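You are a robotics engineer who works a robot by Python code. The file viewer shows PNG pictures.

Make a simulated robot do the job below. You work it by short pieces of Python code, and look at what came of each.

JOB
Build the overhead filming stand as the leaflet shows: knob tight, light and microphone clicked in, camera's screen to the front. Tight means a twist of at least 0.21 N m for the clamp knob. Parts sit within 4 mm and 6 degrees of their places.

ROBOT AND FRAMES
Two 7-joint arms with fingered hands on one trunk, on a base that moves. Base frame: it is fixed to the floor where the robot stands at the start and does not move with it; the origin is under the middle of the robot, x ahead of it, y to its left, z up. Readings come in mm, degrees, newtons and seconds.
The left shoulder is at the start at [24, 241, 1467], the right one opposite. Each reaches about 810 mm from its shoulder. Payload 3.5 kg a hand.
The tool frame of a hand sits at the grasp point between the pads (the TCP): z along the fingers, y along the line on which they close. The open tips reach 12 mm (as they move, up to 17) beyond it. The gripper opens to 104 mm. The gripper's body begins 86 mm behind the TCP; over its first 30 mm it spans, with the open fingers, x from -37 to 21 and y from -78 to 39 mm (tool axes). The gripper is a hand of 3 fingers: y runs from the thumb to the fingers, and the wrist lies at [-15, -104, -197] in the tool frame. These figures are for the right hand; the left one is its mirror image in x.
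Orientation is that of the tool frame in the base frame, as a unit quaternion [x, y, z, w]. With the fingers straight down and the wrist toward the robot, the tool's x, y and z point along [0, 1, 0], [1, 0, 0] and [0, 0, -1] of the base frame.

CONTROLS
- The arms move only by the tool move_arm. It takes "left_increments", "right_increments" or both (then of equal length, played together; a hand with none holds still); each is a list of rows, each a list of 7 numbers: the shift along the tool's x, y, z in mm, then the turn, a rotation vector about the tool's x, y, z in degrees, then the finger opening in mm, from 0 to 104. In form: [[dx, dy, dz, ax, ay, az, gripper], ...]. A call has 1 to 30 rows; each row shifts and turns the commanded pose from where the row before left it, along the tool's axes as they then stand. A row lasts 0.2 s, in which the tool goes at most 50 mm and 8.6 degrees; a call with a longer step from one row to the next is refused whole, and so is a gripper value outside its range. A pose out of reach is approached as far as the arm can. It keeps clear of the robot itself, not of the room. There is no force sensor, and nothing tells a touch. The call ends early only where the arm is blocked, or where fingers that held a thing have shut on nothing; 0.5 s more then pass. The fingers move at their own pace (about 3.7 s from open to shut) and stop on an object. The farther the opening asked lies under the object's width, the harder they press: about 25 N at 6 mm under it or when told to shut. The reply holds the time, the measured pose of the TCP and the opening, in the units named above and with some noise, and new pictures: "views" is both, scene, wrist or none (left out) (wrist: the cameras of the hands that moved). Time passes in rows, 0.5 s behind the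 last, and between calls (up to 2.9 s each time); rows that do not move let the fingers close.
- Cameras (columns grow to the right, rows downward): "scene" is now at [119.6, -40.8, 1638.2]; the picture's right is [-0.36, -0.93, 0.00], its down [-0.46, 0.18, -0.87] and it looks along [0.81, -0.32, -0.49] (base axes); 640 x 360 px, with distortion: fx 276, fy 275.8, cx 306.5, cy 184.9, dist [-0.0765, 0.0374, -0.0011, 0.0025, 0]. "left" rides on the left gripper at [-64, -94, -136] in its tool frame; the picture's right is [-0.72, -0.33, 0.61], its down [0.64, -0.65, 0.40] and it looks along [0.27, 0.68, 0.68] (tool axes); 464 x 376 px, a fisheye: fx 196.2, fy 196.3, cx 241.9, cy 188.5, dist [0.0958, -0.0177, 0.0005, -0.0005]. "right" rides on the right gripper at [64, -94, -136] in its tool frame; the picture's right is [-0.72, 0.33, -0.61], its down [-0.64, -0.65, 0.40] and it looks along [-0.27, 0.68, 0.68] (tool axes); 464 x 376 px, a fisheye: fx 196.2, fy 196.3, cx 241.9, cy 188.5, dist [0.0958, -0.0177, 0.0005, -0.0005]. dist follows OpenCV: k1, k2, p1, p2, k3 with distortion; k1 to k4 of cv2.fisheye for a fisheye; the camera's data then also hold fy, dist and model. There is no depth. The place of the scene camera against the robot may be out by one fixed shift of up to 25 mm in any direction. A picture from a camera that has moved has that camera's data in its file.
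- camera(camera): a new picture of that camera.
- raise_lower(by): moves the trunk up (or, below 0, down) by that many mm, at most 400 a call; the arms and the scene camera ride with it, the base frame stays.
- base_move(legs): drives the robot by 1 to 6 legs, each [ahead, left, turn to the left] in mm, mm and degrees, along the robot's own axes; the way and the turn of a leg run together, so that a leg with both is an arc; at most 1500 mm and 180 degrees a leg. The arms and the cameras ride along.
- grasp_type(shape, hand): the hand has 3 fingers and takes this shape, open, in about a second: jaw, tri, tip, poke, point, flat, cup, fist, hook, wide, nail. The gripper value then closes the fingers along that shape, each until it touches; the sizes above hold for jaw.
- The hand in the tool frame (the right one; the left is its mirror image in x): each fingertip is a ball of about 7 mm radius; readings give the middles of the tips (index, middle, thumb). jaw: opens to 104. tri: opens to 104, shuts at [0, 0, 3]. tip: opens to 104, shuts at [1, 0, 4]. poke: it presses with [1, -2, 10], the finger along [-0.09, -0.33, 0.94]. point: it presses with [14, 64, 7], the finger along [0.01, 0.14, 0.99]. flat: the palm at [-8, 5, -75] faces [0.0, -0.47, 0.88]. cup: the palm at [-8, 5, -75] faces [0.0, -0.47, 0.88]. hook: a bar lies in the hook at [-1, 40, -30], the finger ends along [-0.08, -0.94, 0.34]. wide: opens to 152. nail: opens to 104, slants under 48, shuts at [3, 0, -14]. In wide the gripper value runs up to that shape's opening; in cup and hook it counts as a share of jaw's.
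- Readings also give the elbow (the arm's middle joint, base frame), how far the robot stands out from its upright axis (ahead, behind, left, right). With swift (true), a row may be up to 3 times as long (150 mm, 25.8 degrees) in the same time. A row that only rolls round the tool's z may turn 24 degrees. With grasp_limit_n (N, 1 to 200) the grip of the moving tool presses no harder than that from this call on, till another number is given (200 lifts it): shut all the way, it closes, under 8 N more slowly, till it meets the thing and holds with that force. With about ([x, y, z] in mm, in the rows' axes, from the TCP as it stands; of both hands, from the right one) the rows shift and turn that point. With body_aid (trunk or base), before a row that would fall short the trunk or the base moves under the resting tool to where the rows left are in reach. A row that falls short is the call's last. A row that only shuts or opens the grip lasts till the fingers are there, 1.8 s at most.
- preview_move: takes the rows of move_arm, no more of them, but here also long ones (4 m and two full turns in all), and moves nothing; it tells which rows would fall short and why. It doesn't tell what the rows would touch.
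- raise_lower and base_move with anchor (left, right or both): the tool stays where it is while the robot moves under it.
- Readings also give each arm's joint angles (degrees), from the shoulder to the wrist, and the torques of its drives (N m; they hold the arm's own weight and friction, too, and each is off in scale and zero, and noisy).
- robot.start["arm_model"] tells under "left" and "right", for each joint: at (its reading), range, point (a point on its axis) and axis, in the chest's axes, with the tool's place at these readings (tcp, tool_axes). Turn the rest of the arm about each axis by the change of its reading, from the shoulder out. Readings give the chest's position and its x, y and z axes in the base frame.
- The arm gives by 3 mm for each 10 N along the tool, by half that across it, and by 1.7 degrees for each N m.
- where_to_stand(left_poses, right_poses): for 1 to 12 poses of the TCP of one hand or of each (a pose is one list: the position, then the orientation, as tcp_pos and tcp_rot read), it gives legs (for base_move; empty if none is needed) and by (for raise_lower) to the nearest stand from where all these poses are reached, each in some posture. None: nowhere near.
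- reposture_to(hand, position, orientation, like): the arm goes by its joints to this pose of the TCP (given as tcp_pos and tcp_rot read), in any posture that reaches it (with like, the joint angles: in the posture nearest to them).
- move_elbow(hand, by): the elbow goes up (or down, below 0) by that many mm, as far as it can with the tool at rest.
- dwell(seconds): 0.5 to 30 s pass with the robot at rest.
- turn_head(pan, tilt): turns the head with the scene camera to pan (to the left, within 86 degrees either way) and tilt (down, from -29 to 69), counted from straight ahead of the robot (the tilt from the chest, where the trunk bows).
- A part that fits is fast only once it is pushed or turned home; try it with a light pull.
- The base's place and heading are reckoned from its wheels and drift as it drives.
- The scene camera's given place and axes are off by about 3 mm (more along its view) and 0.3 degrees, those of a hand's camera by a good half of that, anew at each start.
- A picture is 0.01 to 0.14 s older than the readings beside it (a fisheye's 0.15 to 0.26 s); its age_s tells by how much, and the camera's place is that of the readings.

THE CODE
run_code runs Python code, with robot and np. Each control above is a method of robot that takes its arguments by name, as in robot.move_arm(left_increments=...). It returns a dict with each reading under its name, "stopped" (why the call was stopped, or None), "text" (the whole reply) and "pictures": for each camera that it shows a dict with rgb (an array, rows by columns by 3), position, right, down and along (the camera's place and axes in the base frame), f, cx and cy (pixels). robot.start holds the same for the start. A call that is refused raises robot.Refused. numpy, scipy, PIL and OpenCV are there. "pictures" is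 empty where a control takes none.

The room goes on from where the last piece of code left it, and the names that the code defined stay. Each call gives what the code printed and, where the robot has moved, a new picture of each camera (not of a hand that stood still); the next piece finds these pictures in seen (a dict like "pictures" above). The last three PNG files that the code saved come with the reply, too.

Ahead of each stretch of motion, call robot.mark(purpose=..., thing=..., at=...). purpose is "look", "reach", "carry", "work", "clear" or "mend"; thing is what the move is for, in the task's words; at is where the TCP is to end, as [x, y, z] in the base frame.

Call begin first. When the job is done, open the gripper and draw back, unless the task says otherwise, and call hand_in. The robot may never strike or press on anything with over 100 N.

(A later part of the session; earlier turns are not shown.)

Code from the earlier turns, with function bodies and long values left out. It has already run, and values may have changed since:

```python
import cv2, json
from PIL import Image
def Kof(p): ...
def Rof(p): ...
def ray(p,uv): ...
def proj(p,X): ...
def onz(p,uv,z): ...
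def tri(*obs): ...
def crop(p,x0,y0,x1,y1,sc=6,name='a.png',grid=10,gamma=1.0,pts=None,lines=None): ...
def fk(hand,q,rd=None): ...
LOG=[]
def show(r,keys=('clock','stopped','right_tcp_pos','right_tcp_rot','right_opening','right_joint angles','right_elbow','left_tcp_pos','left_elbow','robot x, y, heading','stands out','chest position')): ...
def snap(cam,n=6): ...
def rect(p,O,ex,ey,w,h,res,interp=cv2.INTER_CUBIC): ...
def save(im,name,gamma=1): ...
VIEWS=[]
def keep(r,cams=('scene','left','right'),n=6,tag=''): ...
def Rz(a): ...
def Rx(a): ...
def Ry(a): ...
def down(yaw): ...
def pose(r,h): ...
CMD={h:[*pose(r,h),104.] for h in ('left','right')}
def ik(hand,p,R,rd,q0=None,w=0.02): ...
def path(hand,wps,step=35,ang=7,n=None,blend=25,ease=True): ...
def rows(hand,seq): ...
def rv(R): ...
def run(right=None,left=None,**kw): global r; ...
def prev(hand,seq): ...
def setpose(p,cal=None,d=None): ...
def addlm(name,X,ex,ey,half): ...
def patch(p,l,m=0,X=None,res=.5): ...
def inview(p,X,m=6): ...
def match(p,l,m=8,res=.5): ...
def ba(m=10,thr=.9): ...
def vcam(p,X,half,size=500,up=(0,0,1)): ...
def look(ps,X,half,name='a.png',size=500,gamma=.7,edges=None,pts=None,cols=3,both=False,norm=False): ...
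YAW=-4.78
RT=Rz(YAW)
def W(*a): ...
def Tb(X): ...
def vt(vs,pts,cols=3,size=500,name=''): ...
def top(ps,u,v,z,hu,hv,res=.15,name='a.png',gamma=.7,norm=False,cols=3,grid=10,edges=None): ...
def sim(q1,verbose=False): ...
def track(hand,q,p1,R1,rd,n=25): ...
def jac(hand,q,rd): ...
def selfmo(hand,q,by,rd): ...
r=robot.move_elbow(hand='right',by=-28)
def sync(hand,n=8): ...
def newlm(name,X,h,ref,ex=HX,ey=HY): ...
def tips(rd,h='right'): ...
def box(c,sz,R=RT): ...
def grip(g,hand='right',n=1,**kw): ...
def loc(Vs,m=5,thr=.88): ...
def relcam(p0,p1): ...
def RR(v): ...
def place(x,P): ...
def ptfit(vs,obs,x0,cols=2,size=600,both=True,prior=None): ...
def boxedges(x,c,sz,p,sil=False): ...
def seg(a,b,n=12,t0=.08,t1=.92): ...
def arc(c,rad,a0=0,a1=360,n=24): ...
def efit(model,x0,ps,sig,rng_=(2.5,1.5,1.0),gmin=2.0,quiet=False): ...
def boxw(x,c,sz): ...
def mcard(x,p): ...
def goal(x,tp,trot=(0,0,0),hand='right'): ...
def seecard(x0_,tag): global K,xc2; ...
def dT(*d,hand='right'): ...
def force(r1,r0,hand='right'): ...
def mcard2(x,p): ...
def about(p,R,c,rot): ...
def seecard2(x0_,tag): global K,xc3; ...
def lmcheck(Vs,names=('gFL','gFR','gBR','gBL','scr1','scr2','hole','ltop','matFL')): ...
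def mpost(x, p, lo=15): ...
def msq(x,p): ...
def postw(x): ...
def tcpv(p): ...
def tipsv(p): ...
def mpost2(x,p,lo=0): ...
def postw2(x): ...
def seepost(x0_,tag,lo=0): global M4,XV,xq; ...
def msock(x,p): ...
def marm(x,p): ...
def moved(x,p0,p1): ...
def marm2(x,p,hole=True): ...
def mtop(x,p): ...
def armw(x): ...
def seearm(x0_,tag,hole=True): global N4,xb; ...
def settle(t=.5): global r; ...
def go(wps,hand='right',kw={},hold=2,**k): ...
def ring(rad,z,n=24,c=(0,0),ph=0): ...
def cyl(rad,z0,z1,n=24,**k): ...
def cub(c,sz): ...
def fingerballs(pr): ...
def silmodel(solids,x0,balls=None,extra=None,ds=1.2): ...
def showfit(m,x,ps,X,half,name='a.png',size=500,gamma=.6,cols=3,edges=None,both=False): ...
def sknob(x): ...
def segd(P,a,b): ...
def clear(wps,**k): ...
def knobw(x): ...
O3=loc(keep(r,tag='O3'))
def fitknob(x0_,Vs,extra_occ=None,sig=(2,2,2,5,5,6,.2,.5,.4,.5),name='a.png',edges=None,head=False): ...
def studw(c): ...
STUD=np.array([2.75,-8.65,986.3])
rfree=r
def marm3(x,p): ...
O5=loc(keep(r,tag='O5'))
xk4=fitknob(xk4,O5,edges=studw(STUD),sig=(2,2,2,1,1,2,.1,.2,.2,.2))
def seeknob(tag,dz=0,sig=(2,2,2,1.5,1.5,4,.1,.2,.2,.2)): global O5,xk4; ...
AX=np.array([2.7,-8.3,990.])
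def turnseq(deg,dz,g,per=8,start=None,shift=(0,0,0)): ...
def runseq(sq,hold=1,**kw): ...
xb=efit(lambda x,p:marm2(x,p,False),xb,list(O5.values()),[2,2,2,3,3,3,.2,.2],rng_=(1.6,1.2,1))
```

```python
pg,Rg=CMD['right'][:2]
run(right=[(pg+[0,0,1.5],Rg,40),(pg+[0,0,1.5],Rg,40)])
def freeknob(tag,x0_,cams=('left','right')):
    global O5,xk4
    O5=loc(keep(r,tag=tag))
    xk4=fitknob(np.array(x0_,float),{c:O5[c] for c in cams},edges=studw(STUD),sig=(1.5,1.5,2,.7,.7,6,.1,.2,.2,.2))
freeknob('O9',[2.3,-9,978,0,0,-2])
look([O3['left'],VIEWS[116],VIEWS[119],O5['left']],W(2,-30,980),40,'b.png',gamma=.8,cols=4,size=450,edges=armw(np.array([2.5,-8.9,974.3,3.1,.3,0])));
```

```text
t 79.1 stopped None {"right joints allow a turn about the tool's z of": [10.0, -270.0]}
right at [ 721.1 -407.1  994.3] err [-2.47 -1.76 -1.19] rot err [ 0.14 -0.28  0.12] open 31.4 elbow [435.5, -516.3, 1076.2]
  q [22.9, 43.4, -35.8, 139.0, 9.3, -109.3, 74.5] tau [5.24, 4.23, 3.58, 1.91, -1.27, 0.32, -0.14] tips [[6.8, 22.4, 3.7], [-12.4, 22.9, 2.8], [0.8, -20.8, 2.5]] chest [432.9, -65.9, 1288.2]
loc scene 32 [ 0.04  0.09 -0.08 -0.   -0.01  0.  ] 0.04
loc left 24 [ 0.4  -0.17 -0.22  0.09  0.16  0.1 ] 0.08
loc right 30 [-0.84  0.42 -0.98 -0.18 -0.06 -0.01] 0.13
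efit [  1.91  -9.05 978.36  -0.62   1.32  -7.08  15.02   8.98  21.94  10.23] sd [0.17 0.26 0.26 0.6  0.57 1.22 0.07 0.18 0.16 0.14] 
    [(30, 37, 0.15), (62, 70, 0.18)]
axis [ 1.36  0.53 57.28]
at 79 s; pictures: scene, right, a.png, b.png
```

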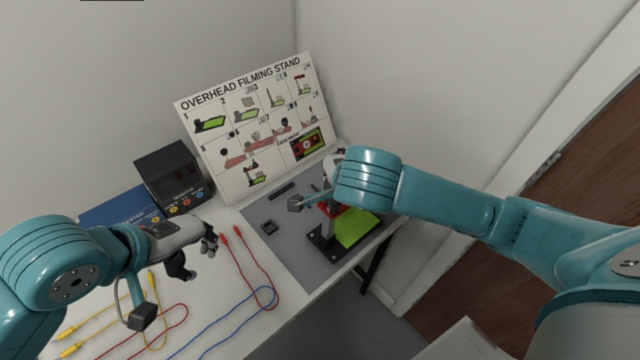

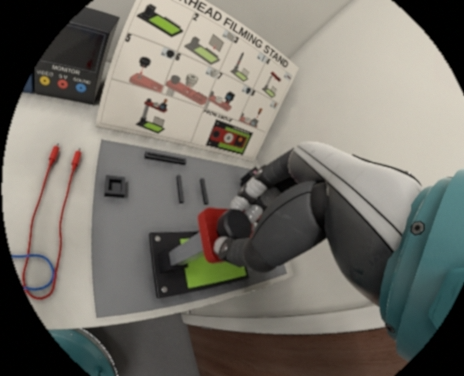

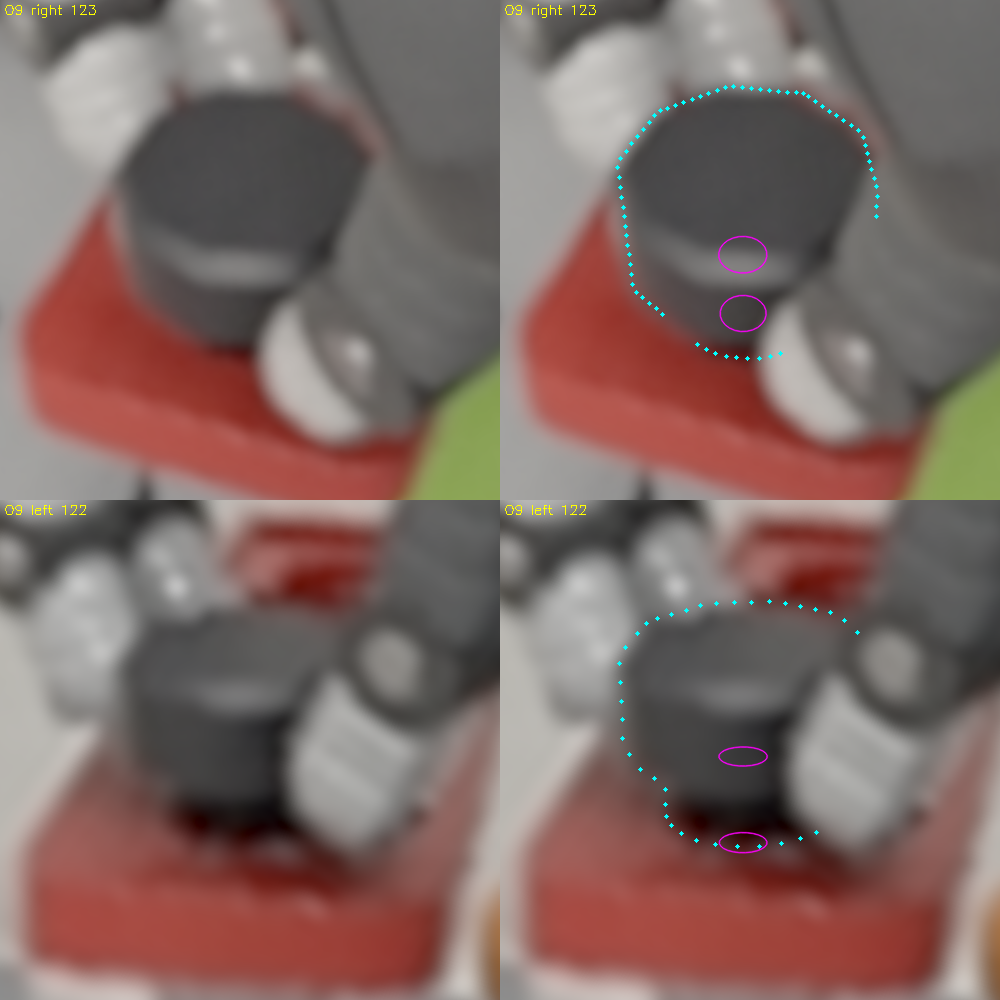

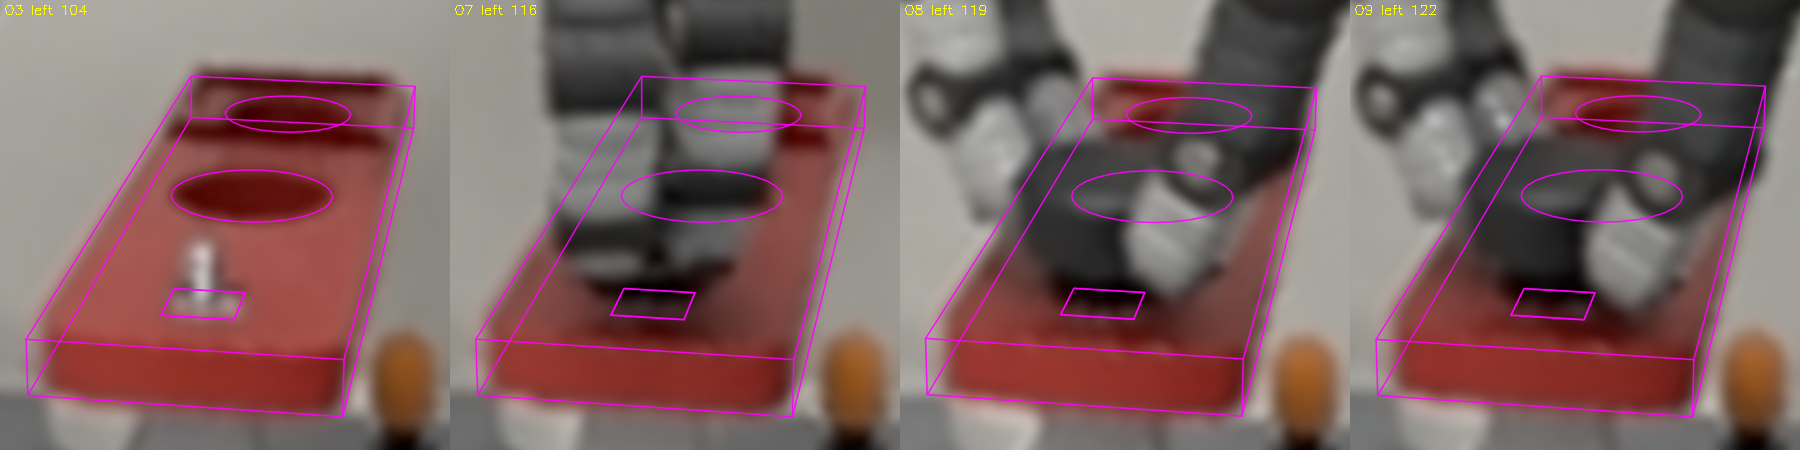

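```python
AX=np.array([2.6,-8.3,990.])
def kpose(yaw,zb):
    R=down(YAW+yaw);return W(AX[0],AX[1],zb+18.6)+R@[1.8,-1.8,0],R
def hyaw(): 
    y=RT.T@CMD['right'][1][:,1];return np.degrees(np.arctan2(y[1],y[0]))
def kseq(y1,zb,g,per=8.3):
    y0=hyaw();n=int(np.ceil(abs(y1-y0)/per));p0,R0=CMD['right'][:2];pn,Rn=kpose(y0,zb);dp=Rn.T@(p0-pn);dr=rv(Rn.T@R0);o=[]
    for k in range(1,n+1):
        t=k/n;p,R=kpose(y0+t*(y1-y0),zb);o.append((p+R@dp*(1-t),R@RR(dr*(1-t)),g))
    return o
runseq([(*CMD['right'][:2],40)]+kseq(137,978.6,40),hold=0)
freeknob('O10',xk4[:6],('left','right'));print(Tb(tcpv(O5['right'])[0]),Tb(CMD['right'][0]))
```

```text
t 84.2 stopped None {"right joints allow a turn about the tool's z of": [240.0, -90.0]}
right at [ 723.7 -411.8  997.6] err [-0.38 -1.27  0.4 ] rot err [ 0.04 -0.11  0.34] open 39.9 elbow [532.3, -548.1, 1176.6]
  q [61.6, 45.6, -58.4, 87.4, 103.3, -108.0, -105.3] tau [8.99, 2.65, 5.4, 1.04, 0.57, -0.11, -0.19] tips [[6.0, 27.0, 3.8], [-11.9, 27.0, 3.7], [-0.6, -28.0, 3.3]] chest [432.8, -65.8, 1288.6]
  T [  2.42 -12.14 997.6 ] errT [-0.27 -1.3   0.4 ]
loc scene 28 [-0.04  0.03 -0.06 -0.01 -0.   -0.01] 0.04
loc left 24 [ 0.19 -0.17  0.07  0.06  0.14  0.1 ] 0.08
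loc right 3 [ 0.09  0.31 -0.12 -0.12  0.03 -0.01] 0.48
efit [  1.06  -7.99 978.71  -0.3    1.63  -8.28  15.52   8.91  21.97  10.45] sd [0.14 0.18 0.18 0.62 0.56 1.19 0.06 0.18 0.16 0.14] 
    [(27, 30, 0.16), (63, 83, 0.24)]
axis [ 1.64  0.18 57.28]
[  3.14 -12.11 997.57] [  2.69 -10.84 997.2 ]
at 84 s; pictures: scene, right, a.png
```

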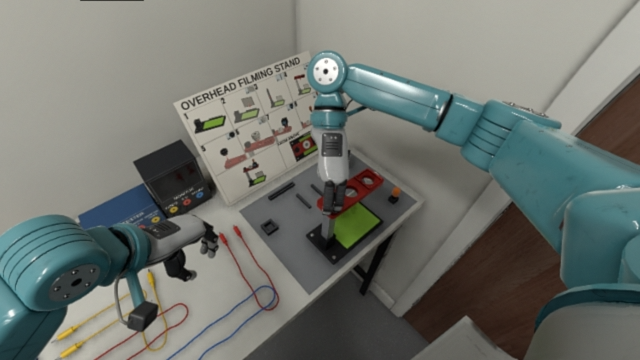

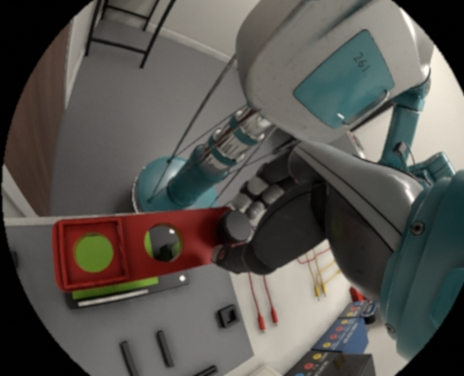

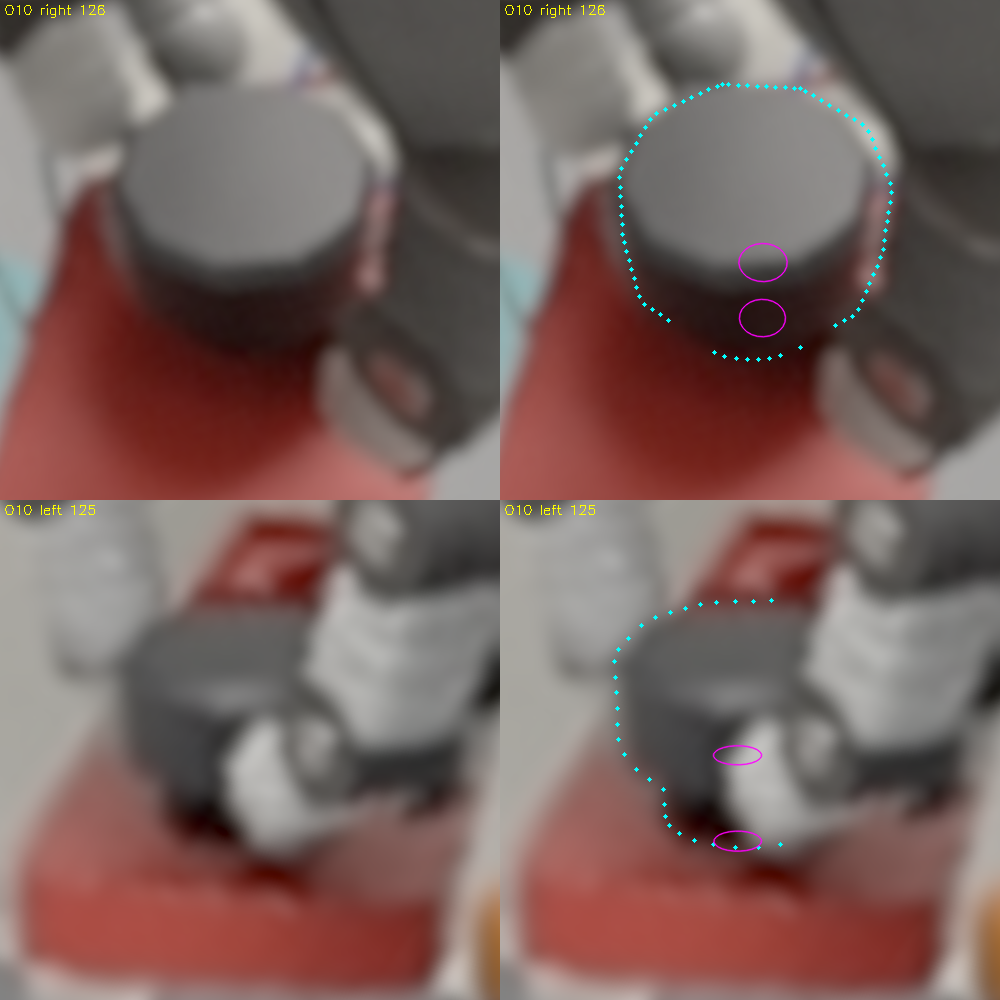

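```python
AX=np.array([2.3,-7.7,990.])
def stroke(zb0,zb1,y1=-43,g=18):
    p,R=kpose(hyaw(),zb0);sv=list(CMD['right']);CMD['right']=[p,R,g];sq=kseq(y1,zb1,g);CMD['right']=sv
    pre=[(p,R,34)] if np.linalg.norm(p-sv[0])>.01 else []
    runseq(pre+[(p,R,g)]*2+sq)
def wrench(r1,r0,hand='right'):
    J,_=jac(hand,r1[hand+'_joint angles'],r1);Jw=np.vstack([J[:3]*180/np.pi/1000,J[3:]*180/np.pi/200])
    d=np.array(r1[hand+'_joint torques'])-np.array(r0[hand+'_joint torques']);sg=np.array([.8,.8,.5,.5,.15,.15,.06])
    A=Jw.T/sg[:,None];w=np.linalg.lstsq(A,-d/sg,rcond=None)[0];sd=np.sqrt(np.diag(np.linalg.inv(A.T@A)))
    print('on hand F',RT.T@w[:3],'M',RT.T@w[3:],'sd',sd,'dtau',d)
stroke(978.2,977.0)
r_a=r
grip(40)
wrench(r_a,r)
freeknob('O11',[2.2,-8.7,977.4,0,0,-7]);lmcheck(O5,('gFL','gFR','scr1','scr2'))
```

```text
t 90.6 stopped None {"right joints allow a turn about the tool's z of": [60.0, -270.0]}
right at [ 725.3 -404.3  993.8] err [ 1.23  0.52 -1.8 ] rot err [ 0.17  0.19 -0.13] open 23.6 elbow [470.1, -551.6, 1126.5]
  q [40.6, 50.1, -52.8, 136.0, 23.3, -111.3, 91.1] tau [5.51, 4.63, 4.46, 1.13, -1.2, -0.82, -0.19] tips [[5.9, 19.1, 3.8], [-11.4, 21.8, 3.8], [1.3, -17.5, 1.6]] chest [433.7, -65.6, 1288.0]
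  T [  3.39  -4.53 993.8 ] errT [ 1.18  0.62 -1.8 ]
t 91.8 stopped None {"right joints allow a turn about the tool's z of": [60.0, -270.0]}
right at [ 723.3 -405.   993.8] err [-0.77 -0.18 -1.8 ] rot err [ 0.13  0.3  -0.02] open 40.5 elbow [468.3, -549.6, 1128.4]
  q [40.5, 50.3, -52.8, 136.0, 23.3, -111.0, 91.0] tau [6.41, 3.77, 4.87, 1.81, -0.98, 0.08, -0.2] tips [[6.1, 27.0, 3.6], [-10.6, 27.1, 3.4], [-0.1, -28.1, 3.3]] chest [433.2, -65.0, 1287.6]
on hand F [1.39 0.02 1.39] M [0.76 0.09 0.46] sd [2.88 2.99 1.84 0.62 0.64 0.41] dtau [-0.9   0.86 -0.41 -0.68 -0.22 -0.9   0.01]
loc scene 32 [ 0.06  0.06 -0.06 -0.01 -0.01  0.  ] 0.04
loc left 24 [ 0.46 -0.25 -0.12  0.1   0.15  0.12] 0.08
loc right 28 [-0.64  0.14 -0.43 -0.11  0.08 -0.04] 0.14
efit [  1.87  -8.93 977.55   0.4    0.86  -7.75  15.13   8.93  21.95  10.48] sd [0.14 0.23 0.23 0.6  0.55 1.31 0.06 0.18 0.16 0.13] 
    [(36, 39, 0.16), (70, 78, 0.17)]
axis [ 0.83 -0.46 57.29]
gFL scene [ 0.02 -0.05] left [ 0.59 -0.85] right [ 0.41 -0.2 ]
gFR scene [-0.08 -0.49] left [ 0.48 -1.48]
scr1 scene [ 0.07 -0.01] left [ 0.16 -0.48] right [-0.13 -0.15]
scr2 scene [-0.31  0.91] left [ 0.1  -0.34] right [-0.45  0.21]
at 92 s; pictures: scene, right, a.png
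```

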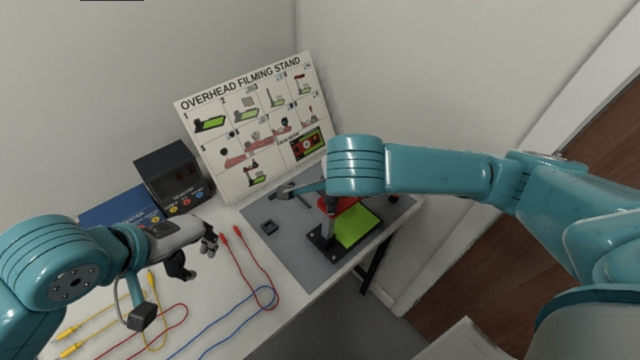

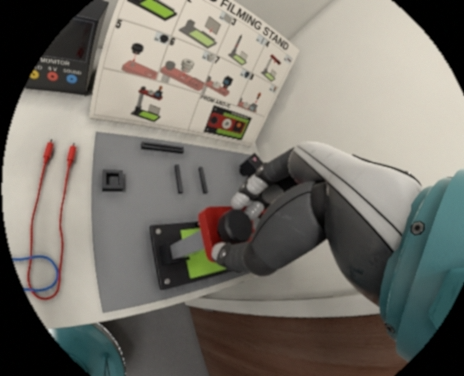

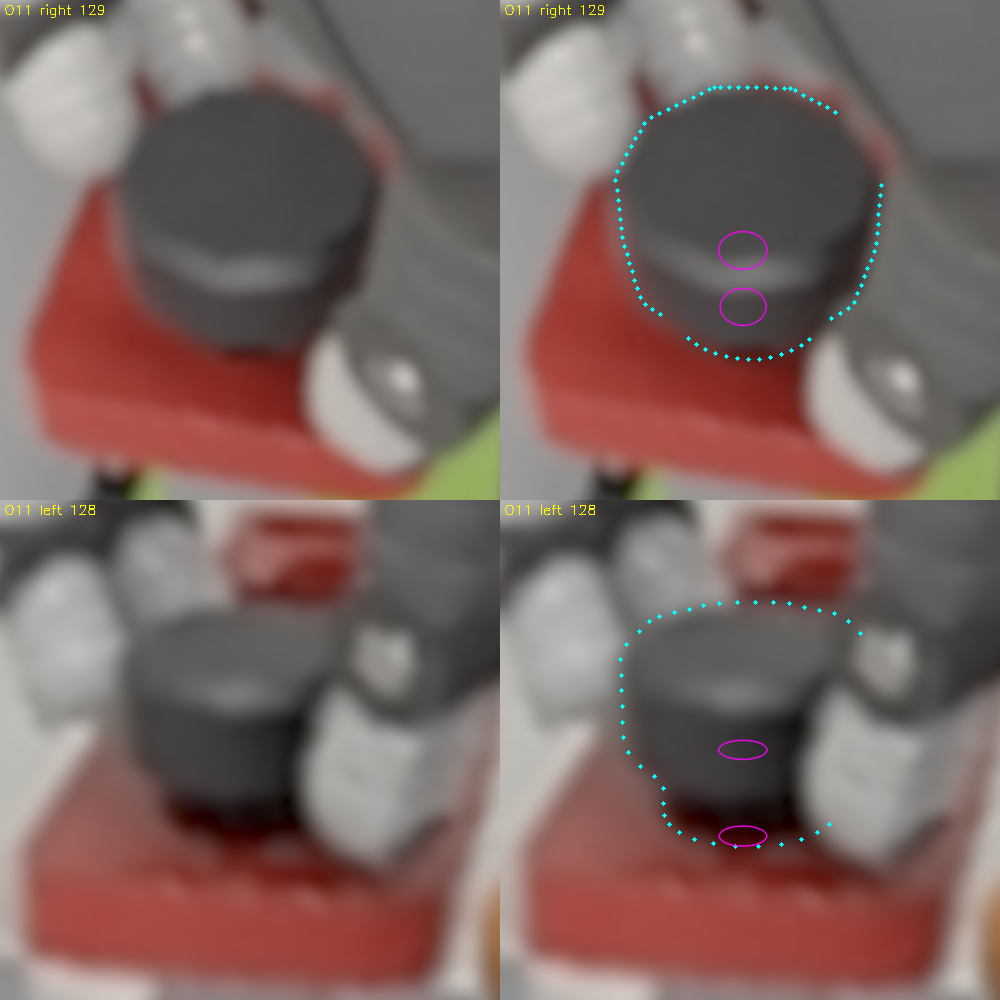

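```python
zb=977.5
for i in range(2):
    runseq(kseq(137,zb,40),hold=0)
    stroke(zb,zb-.4)
    grip(40)
    freeknob('O12',[2.0,-8.8,zb-.8,0,0,-7]);print('>>> knob',xk4[:6])
    if xk4[2]>zb-.3: break
    zb=xk4[2]
```

```text
t 96.6 stopped None {"right joints allow a turn about the tool's z of": [240.0, -90.0]}
right at [ 724.7 -411.   991.3] err [ 0.87 -1.09 -4.8 ] rot err [ 0.32  0.12 -0.02] open 40.9 elbow [535.2, -548.8, 1184.2]
  q [64.0, 46.5, -62.8, 86.7, 105.4, -105.6, -106.2] tau [9.89, 2.91, 5.62, 0.42, 0.44, -0.27, -0.17] tips [[6.1, 27.0, 3.6], [-10.6, 27.1, 3.4], [-0.1, -28.1, 3.3]] chest [432.8, -67.0, 1287.1]
  T [  3.35 -11.26 991.3 ] errT [ 0.96 -1.02 -4.8 ]
t 102.4 stopped None {"right joints allow a turn about the tool's z of": [60.0, -270.0]}
right at [ 726.2 -404.8  991.8] err [ 2.13  0.02 -3.9 ] rot err [0.07 0.15 0.13] open 24.1 elbow [473.2, -551.9, 1135.6]
  q [43.6, 51.4, -56.5, 135.4, 24.7, -109.4, 93.3] tau [7.89, 4.96, 5.34, 0.6, -2.33, -0.61, -0.16] tips [[5.5, 17.9, 3.2], [-10.7, 19.9, 2.9], [-0.5, -18.5, 1.7]] chest [432.8, -66.7, 1287.3]
  T [  4.33  -4.96 991.8 ] errT [ 2.12  0.2  -3.9 ]
t 103.5 stopped None {"right joints allow a turn about the tool's z of": [60.0, -270.0]}
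right at [ 725.6 -406.9  993.2] err [ 1.53 -2.08 -2.5 ] rot err [0.07 0.15 0.09] open 40.7 elbow [472.9, -555.0, 1138.0]
  q [43.5, 51.6, -56.4, 135.6, 24.8, -109.5, 93.4] tau [5.86, 3.56, 4.52, 1.38, -0.97, 0.07, -0.18] tips [[5.5, 27.0, 3.8], [-11.1, 26.9, 3.9], [0.3, -27.5, 1.5]] chest [432.4, -67.2, 1287.3]
loc scene 32 [ 0.05  0.08 -0.08  0.   -0.    0.  ] 0.04
loc left 24 [ 0.46 -0.29 -0.11  0.1   0.15  0.11] 0.08
loc right 28 [-0.33 -0.38  0.19 -0.08  0.07  0.04] 0.11
efit [  2.48  -8.59 977.38   0.12   1.82 -11.33  15.13   9.04  21.88  10.53] sd [0.16 0.26 0.24 0.61 0.6  1.56 0.09 0.19 0.16 0.14] 
    [(34, 36, 0.12), (47, 58, 0.26)]
axis [ 1.79 -0.3  57.27]
>>> knob [  2.48  -8.59 977.38   0.12   1.82 -11.33]
at 104 s; pictures: scene, a.png
```

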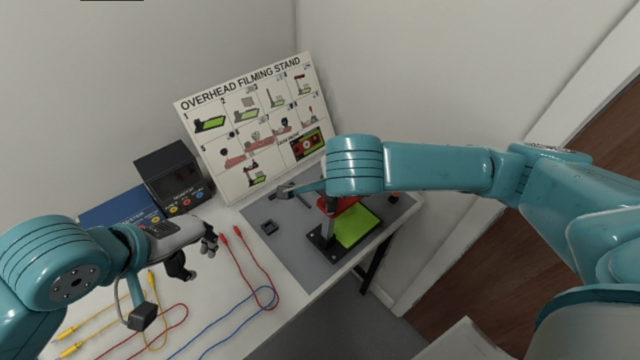

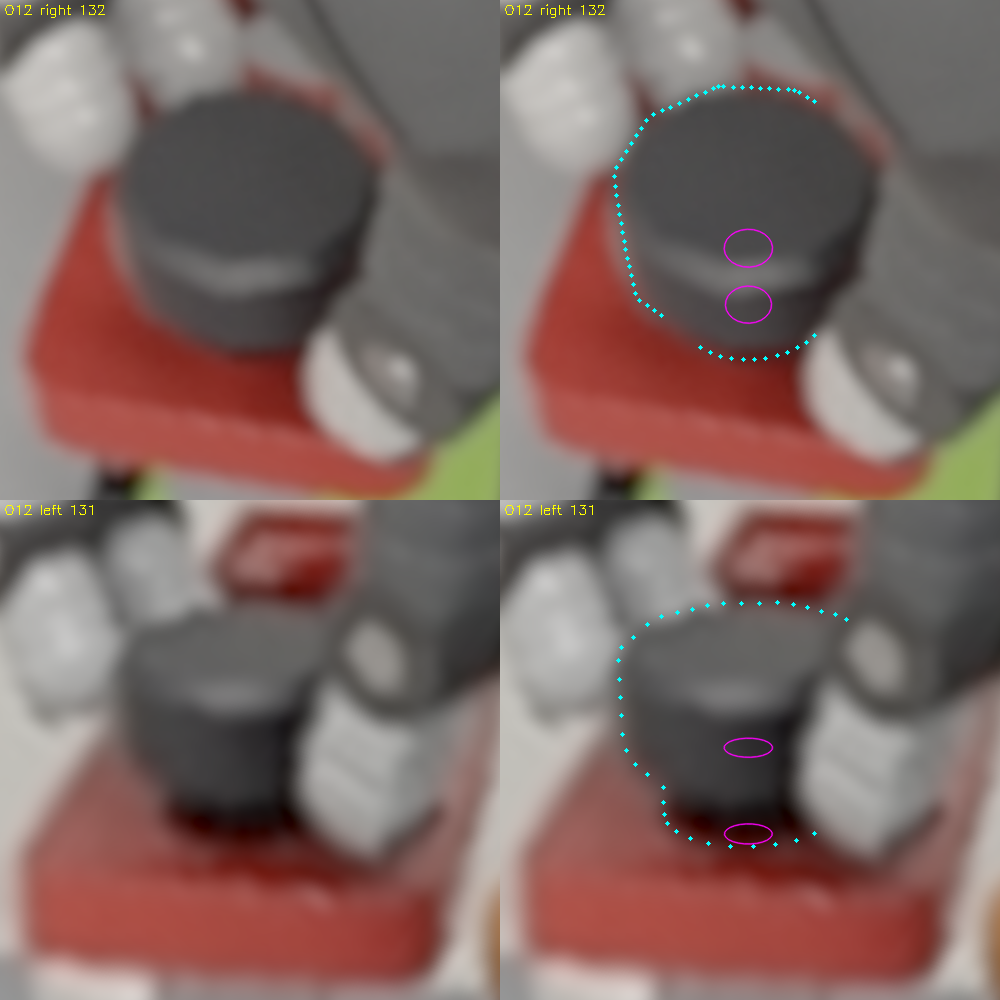

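```python
sync('right')
ids=[116,119,122,125,128,131]
look([VIEWS[i] for i in ids],W(2,-8.7,985),22,'a.png',gamma=.7,pts=[W(2,6,z) for z in (1000,995,990,985)]+[W(2,2,z) for z in (980,975)])
import matplotlib;matplotlib.use('Agg');import matplotlib.pyplot as plt
def prof(ids,name='b.png'):
    fig,ax=plt.subplots(2,1,figsize=(14,9));zs=np.arange(958,1015,.1)
    for i in ids:
        p=VIEWS[i];im=rect(p,W(13,6,958),-RT[:,0],[0,0,1],8,57,.1,cv2.INTER_LANCZOS4).mean(1)
        ax[0].plot(zs[:len(im)],im[:len(zs),1],label=p['tag']+' %d'%i);ax[1].plot(zs[:len(im)],im[:len(zs),0])
    for a in ax:a.grid();a.set_xticks(range(958,1016,2))
    ax[0].legend();plt.tight_layout();plt.savefig(name);plt.close()
prof([122,125,128,131])
```

```text
sync right [ 1.24 -0.73 -2.68] [0.02 0.02 0.24] rms 0.51
Traceback (most recent call last):
  File "code74", line 5, in <module>
    import matplotlib;matplotlib.use('Agg');import matplotlib.pyplot as plt
    ^^^^^^^^^^^^^^^^^
ModuleNotFoundError: No module named 'matplotlib'
at 104 s; pictures: scene, a.png
```

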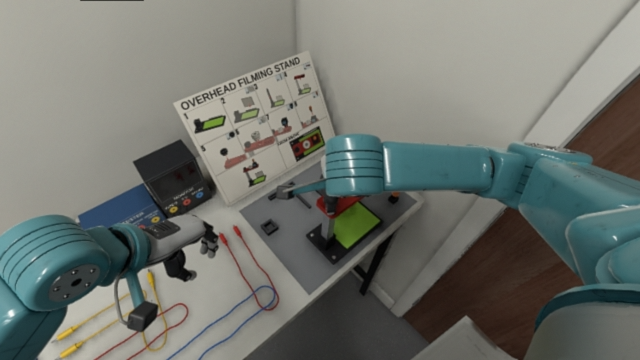

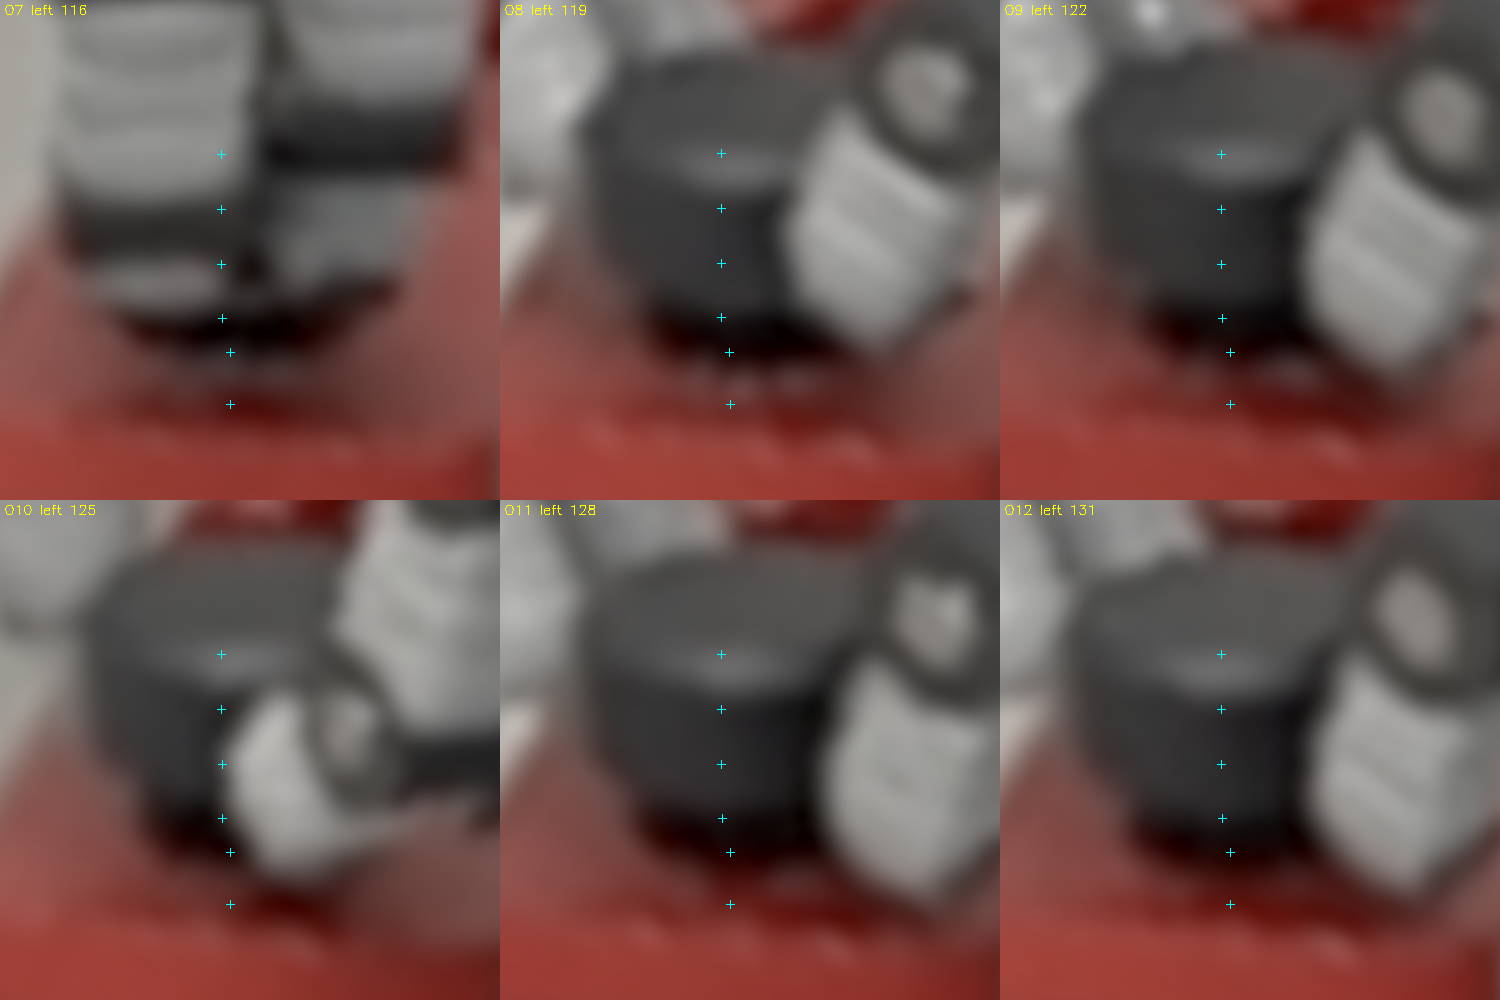

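```python
def kheight(p):
    zs=958+np.arange(570)*.1
    im=rect(p,W(9,6,958),-RT[:,0],[0,0,1],10,57,.1,cv2.INTER_LANCZOS4).mean(1)[:570]
    from scipy.ndimage import gaussian_filter1d as gf
    def edge(a,lo,hi):
        d=gf(a,4,order=1);k=(zs>lo)&(zs<hi);w=np.clip(d[k]-.4*d[k].max(),0,None);return (w*zs[k]).sum()/w.sum()
    return np.array([edge(im[:,1],990,1000),edge(-im[:,0],972,985),edge(-im[:,1],958.5,966)])
for i in (122,128,131):print(i,kheight(VIEWS[i]))
def cycle(zb,tag):
    sync('right');runseq(kseq(137,zb+.8,40),hold=0)
    sync('right');stroke(zb+.8,zb-.3)
    grip(40)
    freeknob(tag,[2.2,-8.7,zb-.5,0,0,-8]);print('>>> knob',xk4[:6],kheight(O5['left']))
cycle(977.2,'O13')
```

```text
122 [997.82 978.49 962.31]
128 [997.09 978.11 962.18]
131 [996.65 977.27 962.19]
sync right [ 0.01  0.12 -0.01] [ 0.05  0.05 -0.15] rms 0.63
t 108.4 stopped None {"right joints allow a turn about the tool's z of": [240.0, -90.0]}
right at [ 724.7 -409.5  997.6] err [0.87 0.41 1.  ] rot err [-0.08  0.21  0.09] open 41.7 elbow [534.7, -548.8, 1190.3]
  q [64.9, 46.8, -63.5, 87.7, 105.9, -105.6, -105.3] tau [9.61, 2.36, 5.61, 0.75, 0.51, -0.2, -0.13] tips [[5.5, 27.0, 3.8], [-11.1, 26.9, 3.9], [0.3, -27.5, 1.5]] chest [432.4, -67.2, 1287.5]
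  T [  3.22  -9.77 997.6 ] errT [0.84 0.48 1.  ]
sync right [-0.03  0.06  0.84] [-0.09 -0.01  0.11] rms 0.56
t 114.6 stopped None {"right joints allow a turn about the tool's z of": [60.0, -270.0]}
right at [ 725.3 -405.8  995.5] err [ 1.23 -0.98  0.  ] rot err [ 0.12 -0.32 -0.28] open 22.5 elbow [472.2, -553.5, 1139.0]
  q [43.8, 51.6, -56.5, 136.2, 24.7, -110.0, 94.0] tau [6.93, 3.07, 4.27, 1.26, -1.26, 0.0, -0.2] tips [[6.3, 18.6, 4.3], [-10.6, 19.3, 3.1], [-0.5, -19.0, 3.5]] chest [432.6, -67.2, 1287.4]
  T [  3.51  -6.03 995.5 ] errT [ 1.3  -0.87  0.  ]
t 116.0 stopped None {"right joints allow a turn about the tool's z of": [60.0, -270.0]}
right at [ 725.2 -405.7  995.5] err [ 1.13 -0.88  0.  ] rot err [ 0.19 -0.17 -0.02] open 38.6 elbow [473.7, -554.6, 1141.1]
  q [43.8, 51.6, -56.6, 136.2, 24.8, -110.0, 93.8] tau [6.9, 3.68, 4.35, 1.33, -0.99, 0.06, -0.16] tips [[6.3, 27.3, 3.8], [-11.2, 24.9, 4.5], [0.6, -27.7, 2.9]] chest [432.4, -67.3, 1287.4]
loc scene 32 [ 0.05  0.09 -0.1  -0.   -0.    0.  ] 0.04
loc left 24 [ 0.4  -0.2  -0.23  0.1   0.15  0.11] 0.07
loc right 28 [-0.89  0.09 -1.29 -0.06  0.08  0.03] 0.12
efit [  1.79  -8.14 976.97  -0.93  -0.24  -4.87  14.81   9.07  21.97  10.5 ] sd [0.16 0.24 0.25 0.61 0.59 1.56 0.08 0.19 0.16 0.13] 
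    [(32, 34, 0.21), (57, 63, 0.22)]
axis [-0.2   0.94 57.29]
>>> knob [  1.79  -8.14 976.97  -0.93  -0.24  -4.87] [995.68 976.99 961.61]
at 116 s; pictures: scene, a.png
```

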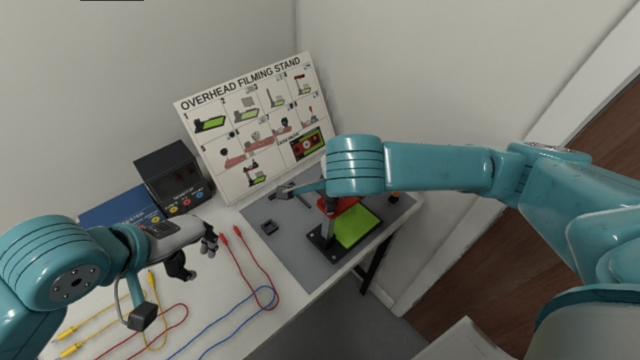

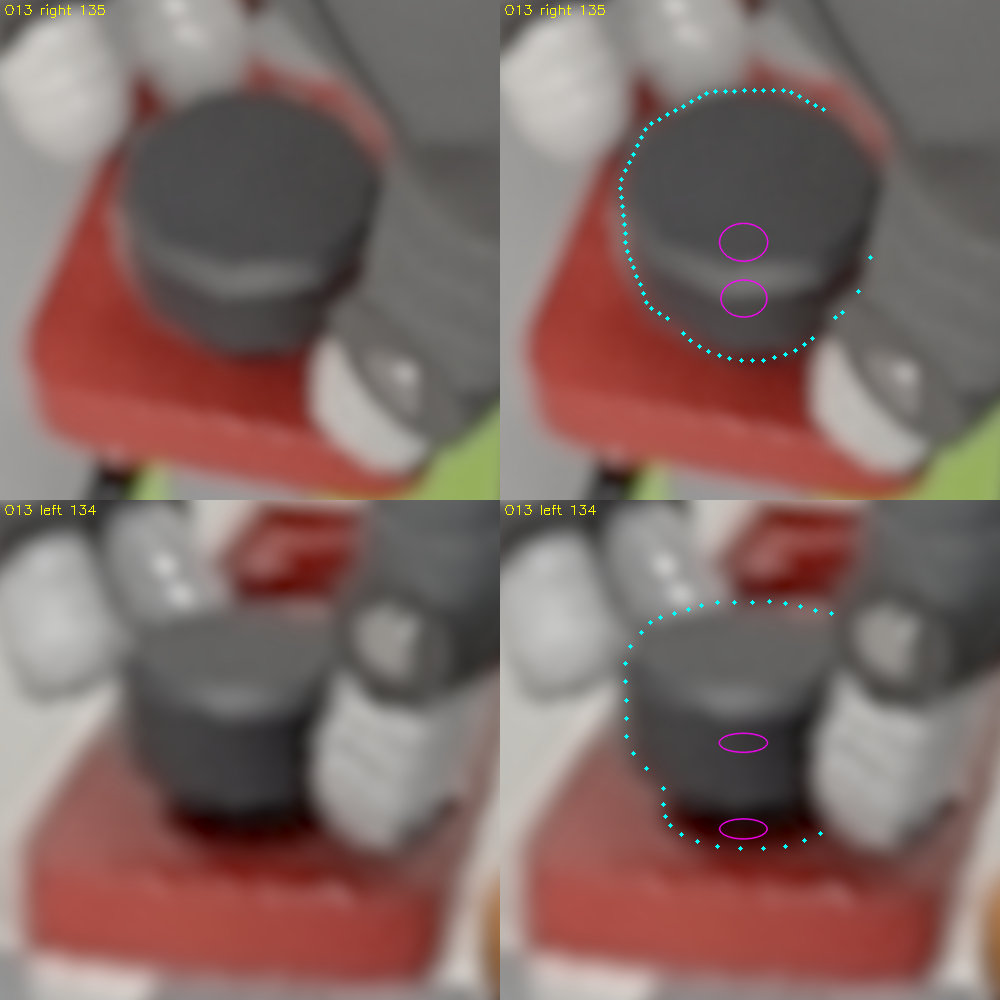

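```python
import io,contextlib
def rewind(y1=137,g=40):
    global r
    sync('right');d=y1-hyaw();n=int(np.ceil(abs(d)/15))+1;wv=np.ones(n);wv[0]=wv[-1]=.5;wv*=d/wv.sum()
    r=robot.move_arm(right_increments=[[0,0,0,0,0,float(-a),g] for a in wv],about=[-1.8,1.8,0]);LOG.append(r)
    p,R=CMD['right'][:2];c=Tb(p+R@[-1.8,1.8,0]);CMD['right']=[*about(p,R,c,[0,0,d]),g];sync('right')
    print('rewound',r['clock'],r['stopped'],Tb(pose(r,'right')[0]),r['right_joint angles'])
    if r['stopped'] or any('out of reach' in k for k in r): raise RuntimeError(r['text'])
def cycle(zb,tag):
    rewind();stroke(zb+.5,zb-.5);print('>>> end',r['right_opening'],r['right_fingertips'],r['right_joint torques'])
    grip(40)
    freeknob(tag,[2.2,-8.5,zb-.5,0,0,-7]);h=kheight(O5['left']);print('>>> knob',xk4[:6],h,h[0]-h[2],r['clock']);return h[0]-h[2]
def quiet(f,*a,**k):
    b=io.StringIO()
    try:
        with contextlib.redirect_stdout(b): o=f(*a,**k)
    except Exception: print(b.getvalue());raise
    print('\n'.join(l for l in b.getvalue().split('\n') if l.startswith(('>>>','rewound'))));return o
zb=976.7;hp=34.07
for i in range(3):
    h=quiet(cycle,zb,'O14_%d'%i)
    if h>hp-.15:break
    hp=h;zb-=.5
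```

```text
rewound 119.3 None [  2.79  -9.4  996.5 ] [64.9, 46.6, -63.6, 87.3, 105.8, -105.4, -105.5]
>>> end 22.6 [[5.7, 17.6, 4.3], [-11.2, 18.8, 4.4], [-0.3, -19.4, 1.8]] [5.58, 2.94, 4.12, 1.41, -0.78, -0.15, -0.1]
>>> knob [  2.11  -8.88 976.3   -0.07   0.55  -0.3 ] [995.65 977.18 962.1 ] 33.55231179104999 126.5
rewound 129.7 None [  2.87 -10.3  995.  ] [66.4, 47.1, -65.9, 87.1, 106.9, -104.5, -106.1]
>>> end 23.4 [[7.5, 17.9, 3.7], [-10.7, 19.4, 3.7], [-0.2, -19.3, 2.8]] [7.6, 3.76, 5.65, 1.53, -1.57, 0.07, -0.15]
>>> knob [  2.54  -8.98 975.57   0.54   0.1   -0.83] [995.15 977.08 961.67] 33.47770843305477 138.3
at 138 s; pictures: scene, a.png
```

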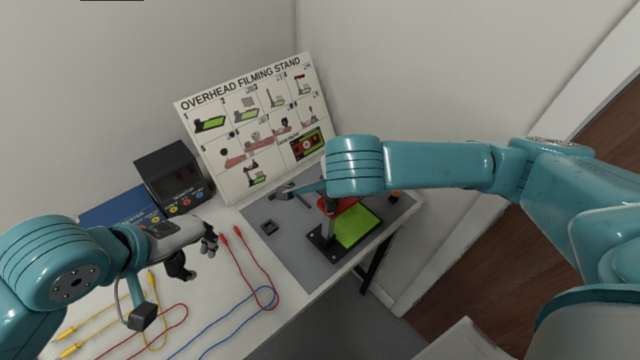

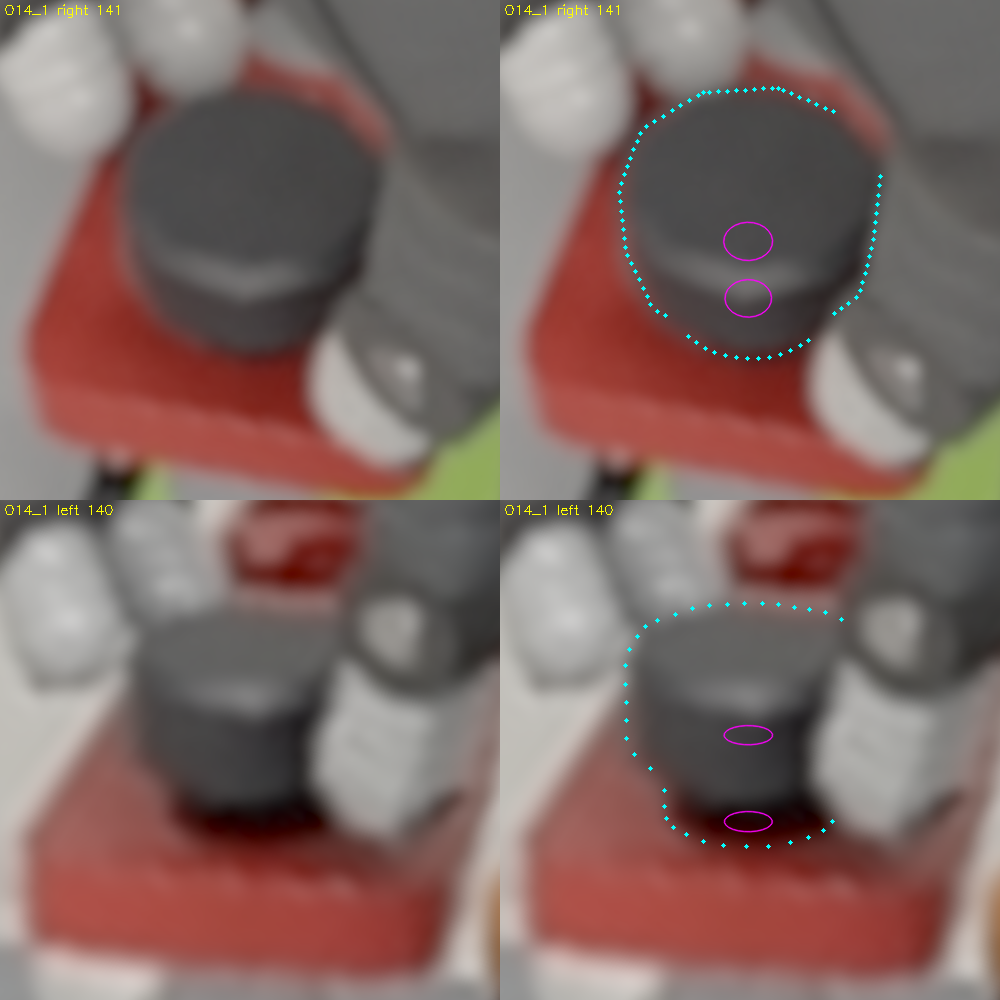

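```python
TOPS=[]
def mface(x,p):
    V=ring(14.2,0,10,ph=18);return np.vstack([seg(V[i],V[(i+1)%10],5,.15,.85) for i in range(10)])
def relyaw(tag,zb):
    p=keep(r,('right',),4,tag)['right'];p['d']=np.zeros(6);setpose(p);t,R=pose(r,'right')
    c=t+R@[-1.8,1.8,0];c[2]=zb+21.8
    im=rect(p,c+22*R[:,0]+22*R[:,1],-R[:,0],-R[:,1],44,44,.125,cv2.INTER_LANCZOS4)
    c_=(255*np.clip(im/255,0,1)**.7).astype(np.uint8).copy();cv2.putText(c_,'%s yaw %.0f'%(tag,hyaw()),(4,14),0,.45,(255,255,0),1);TOPS.append(c_)
    print('>>>',tag,round(hyaw()),r['right_opening'],r['right_fingertips'],r['right_joint torques'][4:],'err',RT.T@(t-CMD['right'][0]),rv(R@CMD['right'][1].T))
def tops(n=8,cols=4,name='b.png'):
    ims=TOPS[-n:]
    while len(ims)%cols: ims.append(np.zeros_like(ims[0]))
    Image.fromarray(np.vstack([np.hstack(ims[i:i+cols]) for i in range(0,len(ims),cols)])).save(name)
def cycle3(zb,tag,y0=137):
    rewind(y0);p,R=kpose(hyaw(),zb+.3);runseq([(p,R,34),(p,R,18)]);relyaw(tag,zb)
    for k in (1,2,3):
        runseq(kseq(y0-60*k,zb+.3-.3*k,18),hold=0);relyaw(tag,zb-.17*k)
quiet(cycle3,975.6,'O15');tops(4)
quiet(seeknob,'O15e') if False else None
O5=quiet(lambda:loc(keep(r,tag='O15e')))
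look([VIEWS[128],VIEWS[140],O5['left']],W(2,-30,980),40,'a.png',gamma=.8,edges=armw(np.array([2.5,-8.9,974.3,3.1,.3,0])));print(kheight(O5['left']))
```

```text
rewound 141.4 None [  3.25 -10.06 995.5 ] [66.3, 47.1, -66.0, 87.3, 106.7, -104.2, -105.9]
>>> O15 137 23.6 [[6.2, 18.4, 3.7], [-12.0, 17.6, 4.2], [0.9, -19.6, 1.6]] [0.56, -0.32, -0.23] err [-0.84  0.14 -1.5 ] [-0.04  0.11  0.  ]
>>> O15 77 22.5 [[6.5, 17.8, 4.4], [-10.4, 18.0, 4.4], [0.9, -19.6, 1.6]] [0.22, 0.33, -0.12] err [ 0.65 -0.42 -0.8 ] [ 0.15  0.21 -0.17]
>>> O15 17 22.7 [[6.5, 17.8, 4.4], [-10.4, 18.0, 4.4], [-0.7, -18.7, 3.1]] [-0.58, 0.42, -0.12] err [ 1.49 -1.19  1.4 ] [-0.25  0.05 -0.13]
>>> O15 -43 22.7 [[5.0, 18.1, 3.7], [-13.2, 17.8, 4.3], [0.4, -18.6, 2.8]] [-1.37, 0.13, -0.16] err [1.53 0.05 0.4 ] [-0.11 -0.04  0.09]

[994.11 975.98 960.43]
at 149 s; pictures: scene, right, b.png, a.png
```

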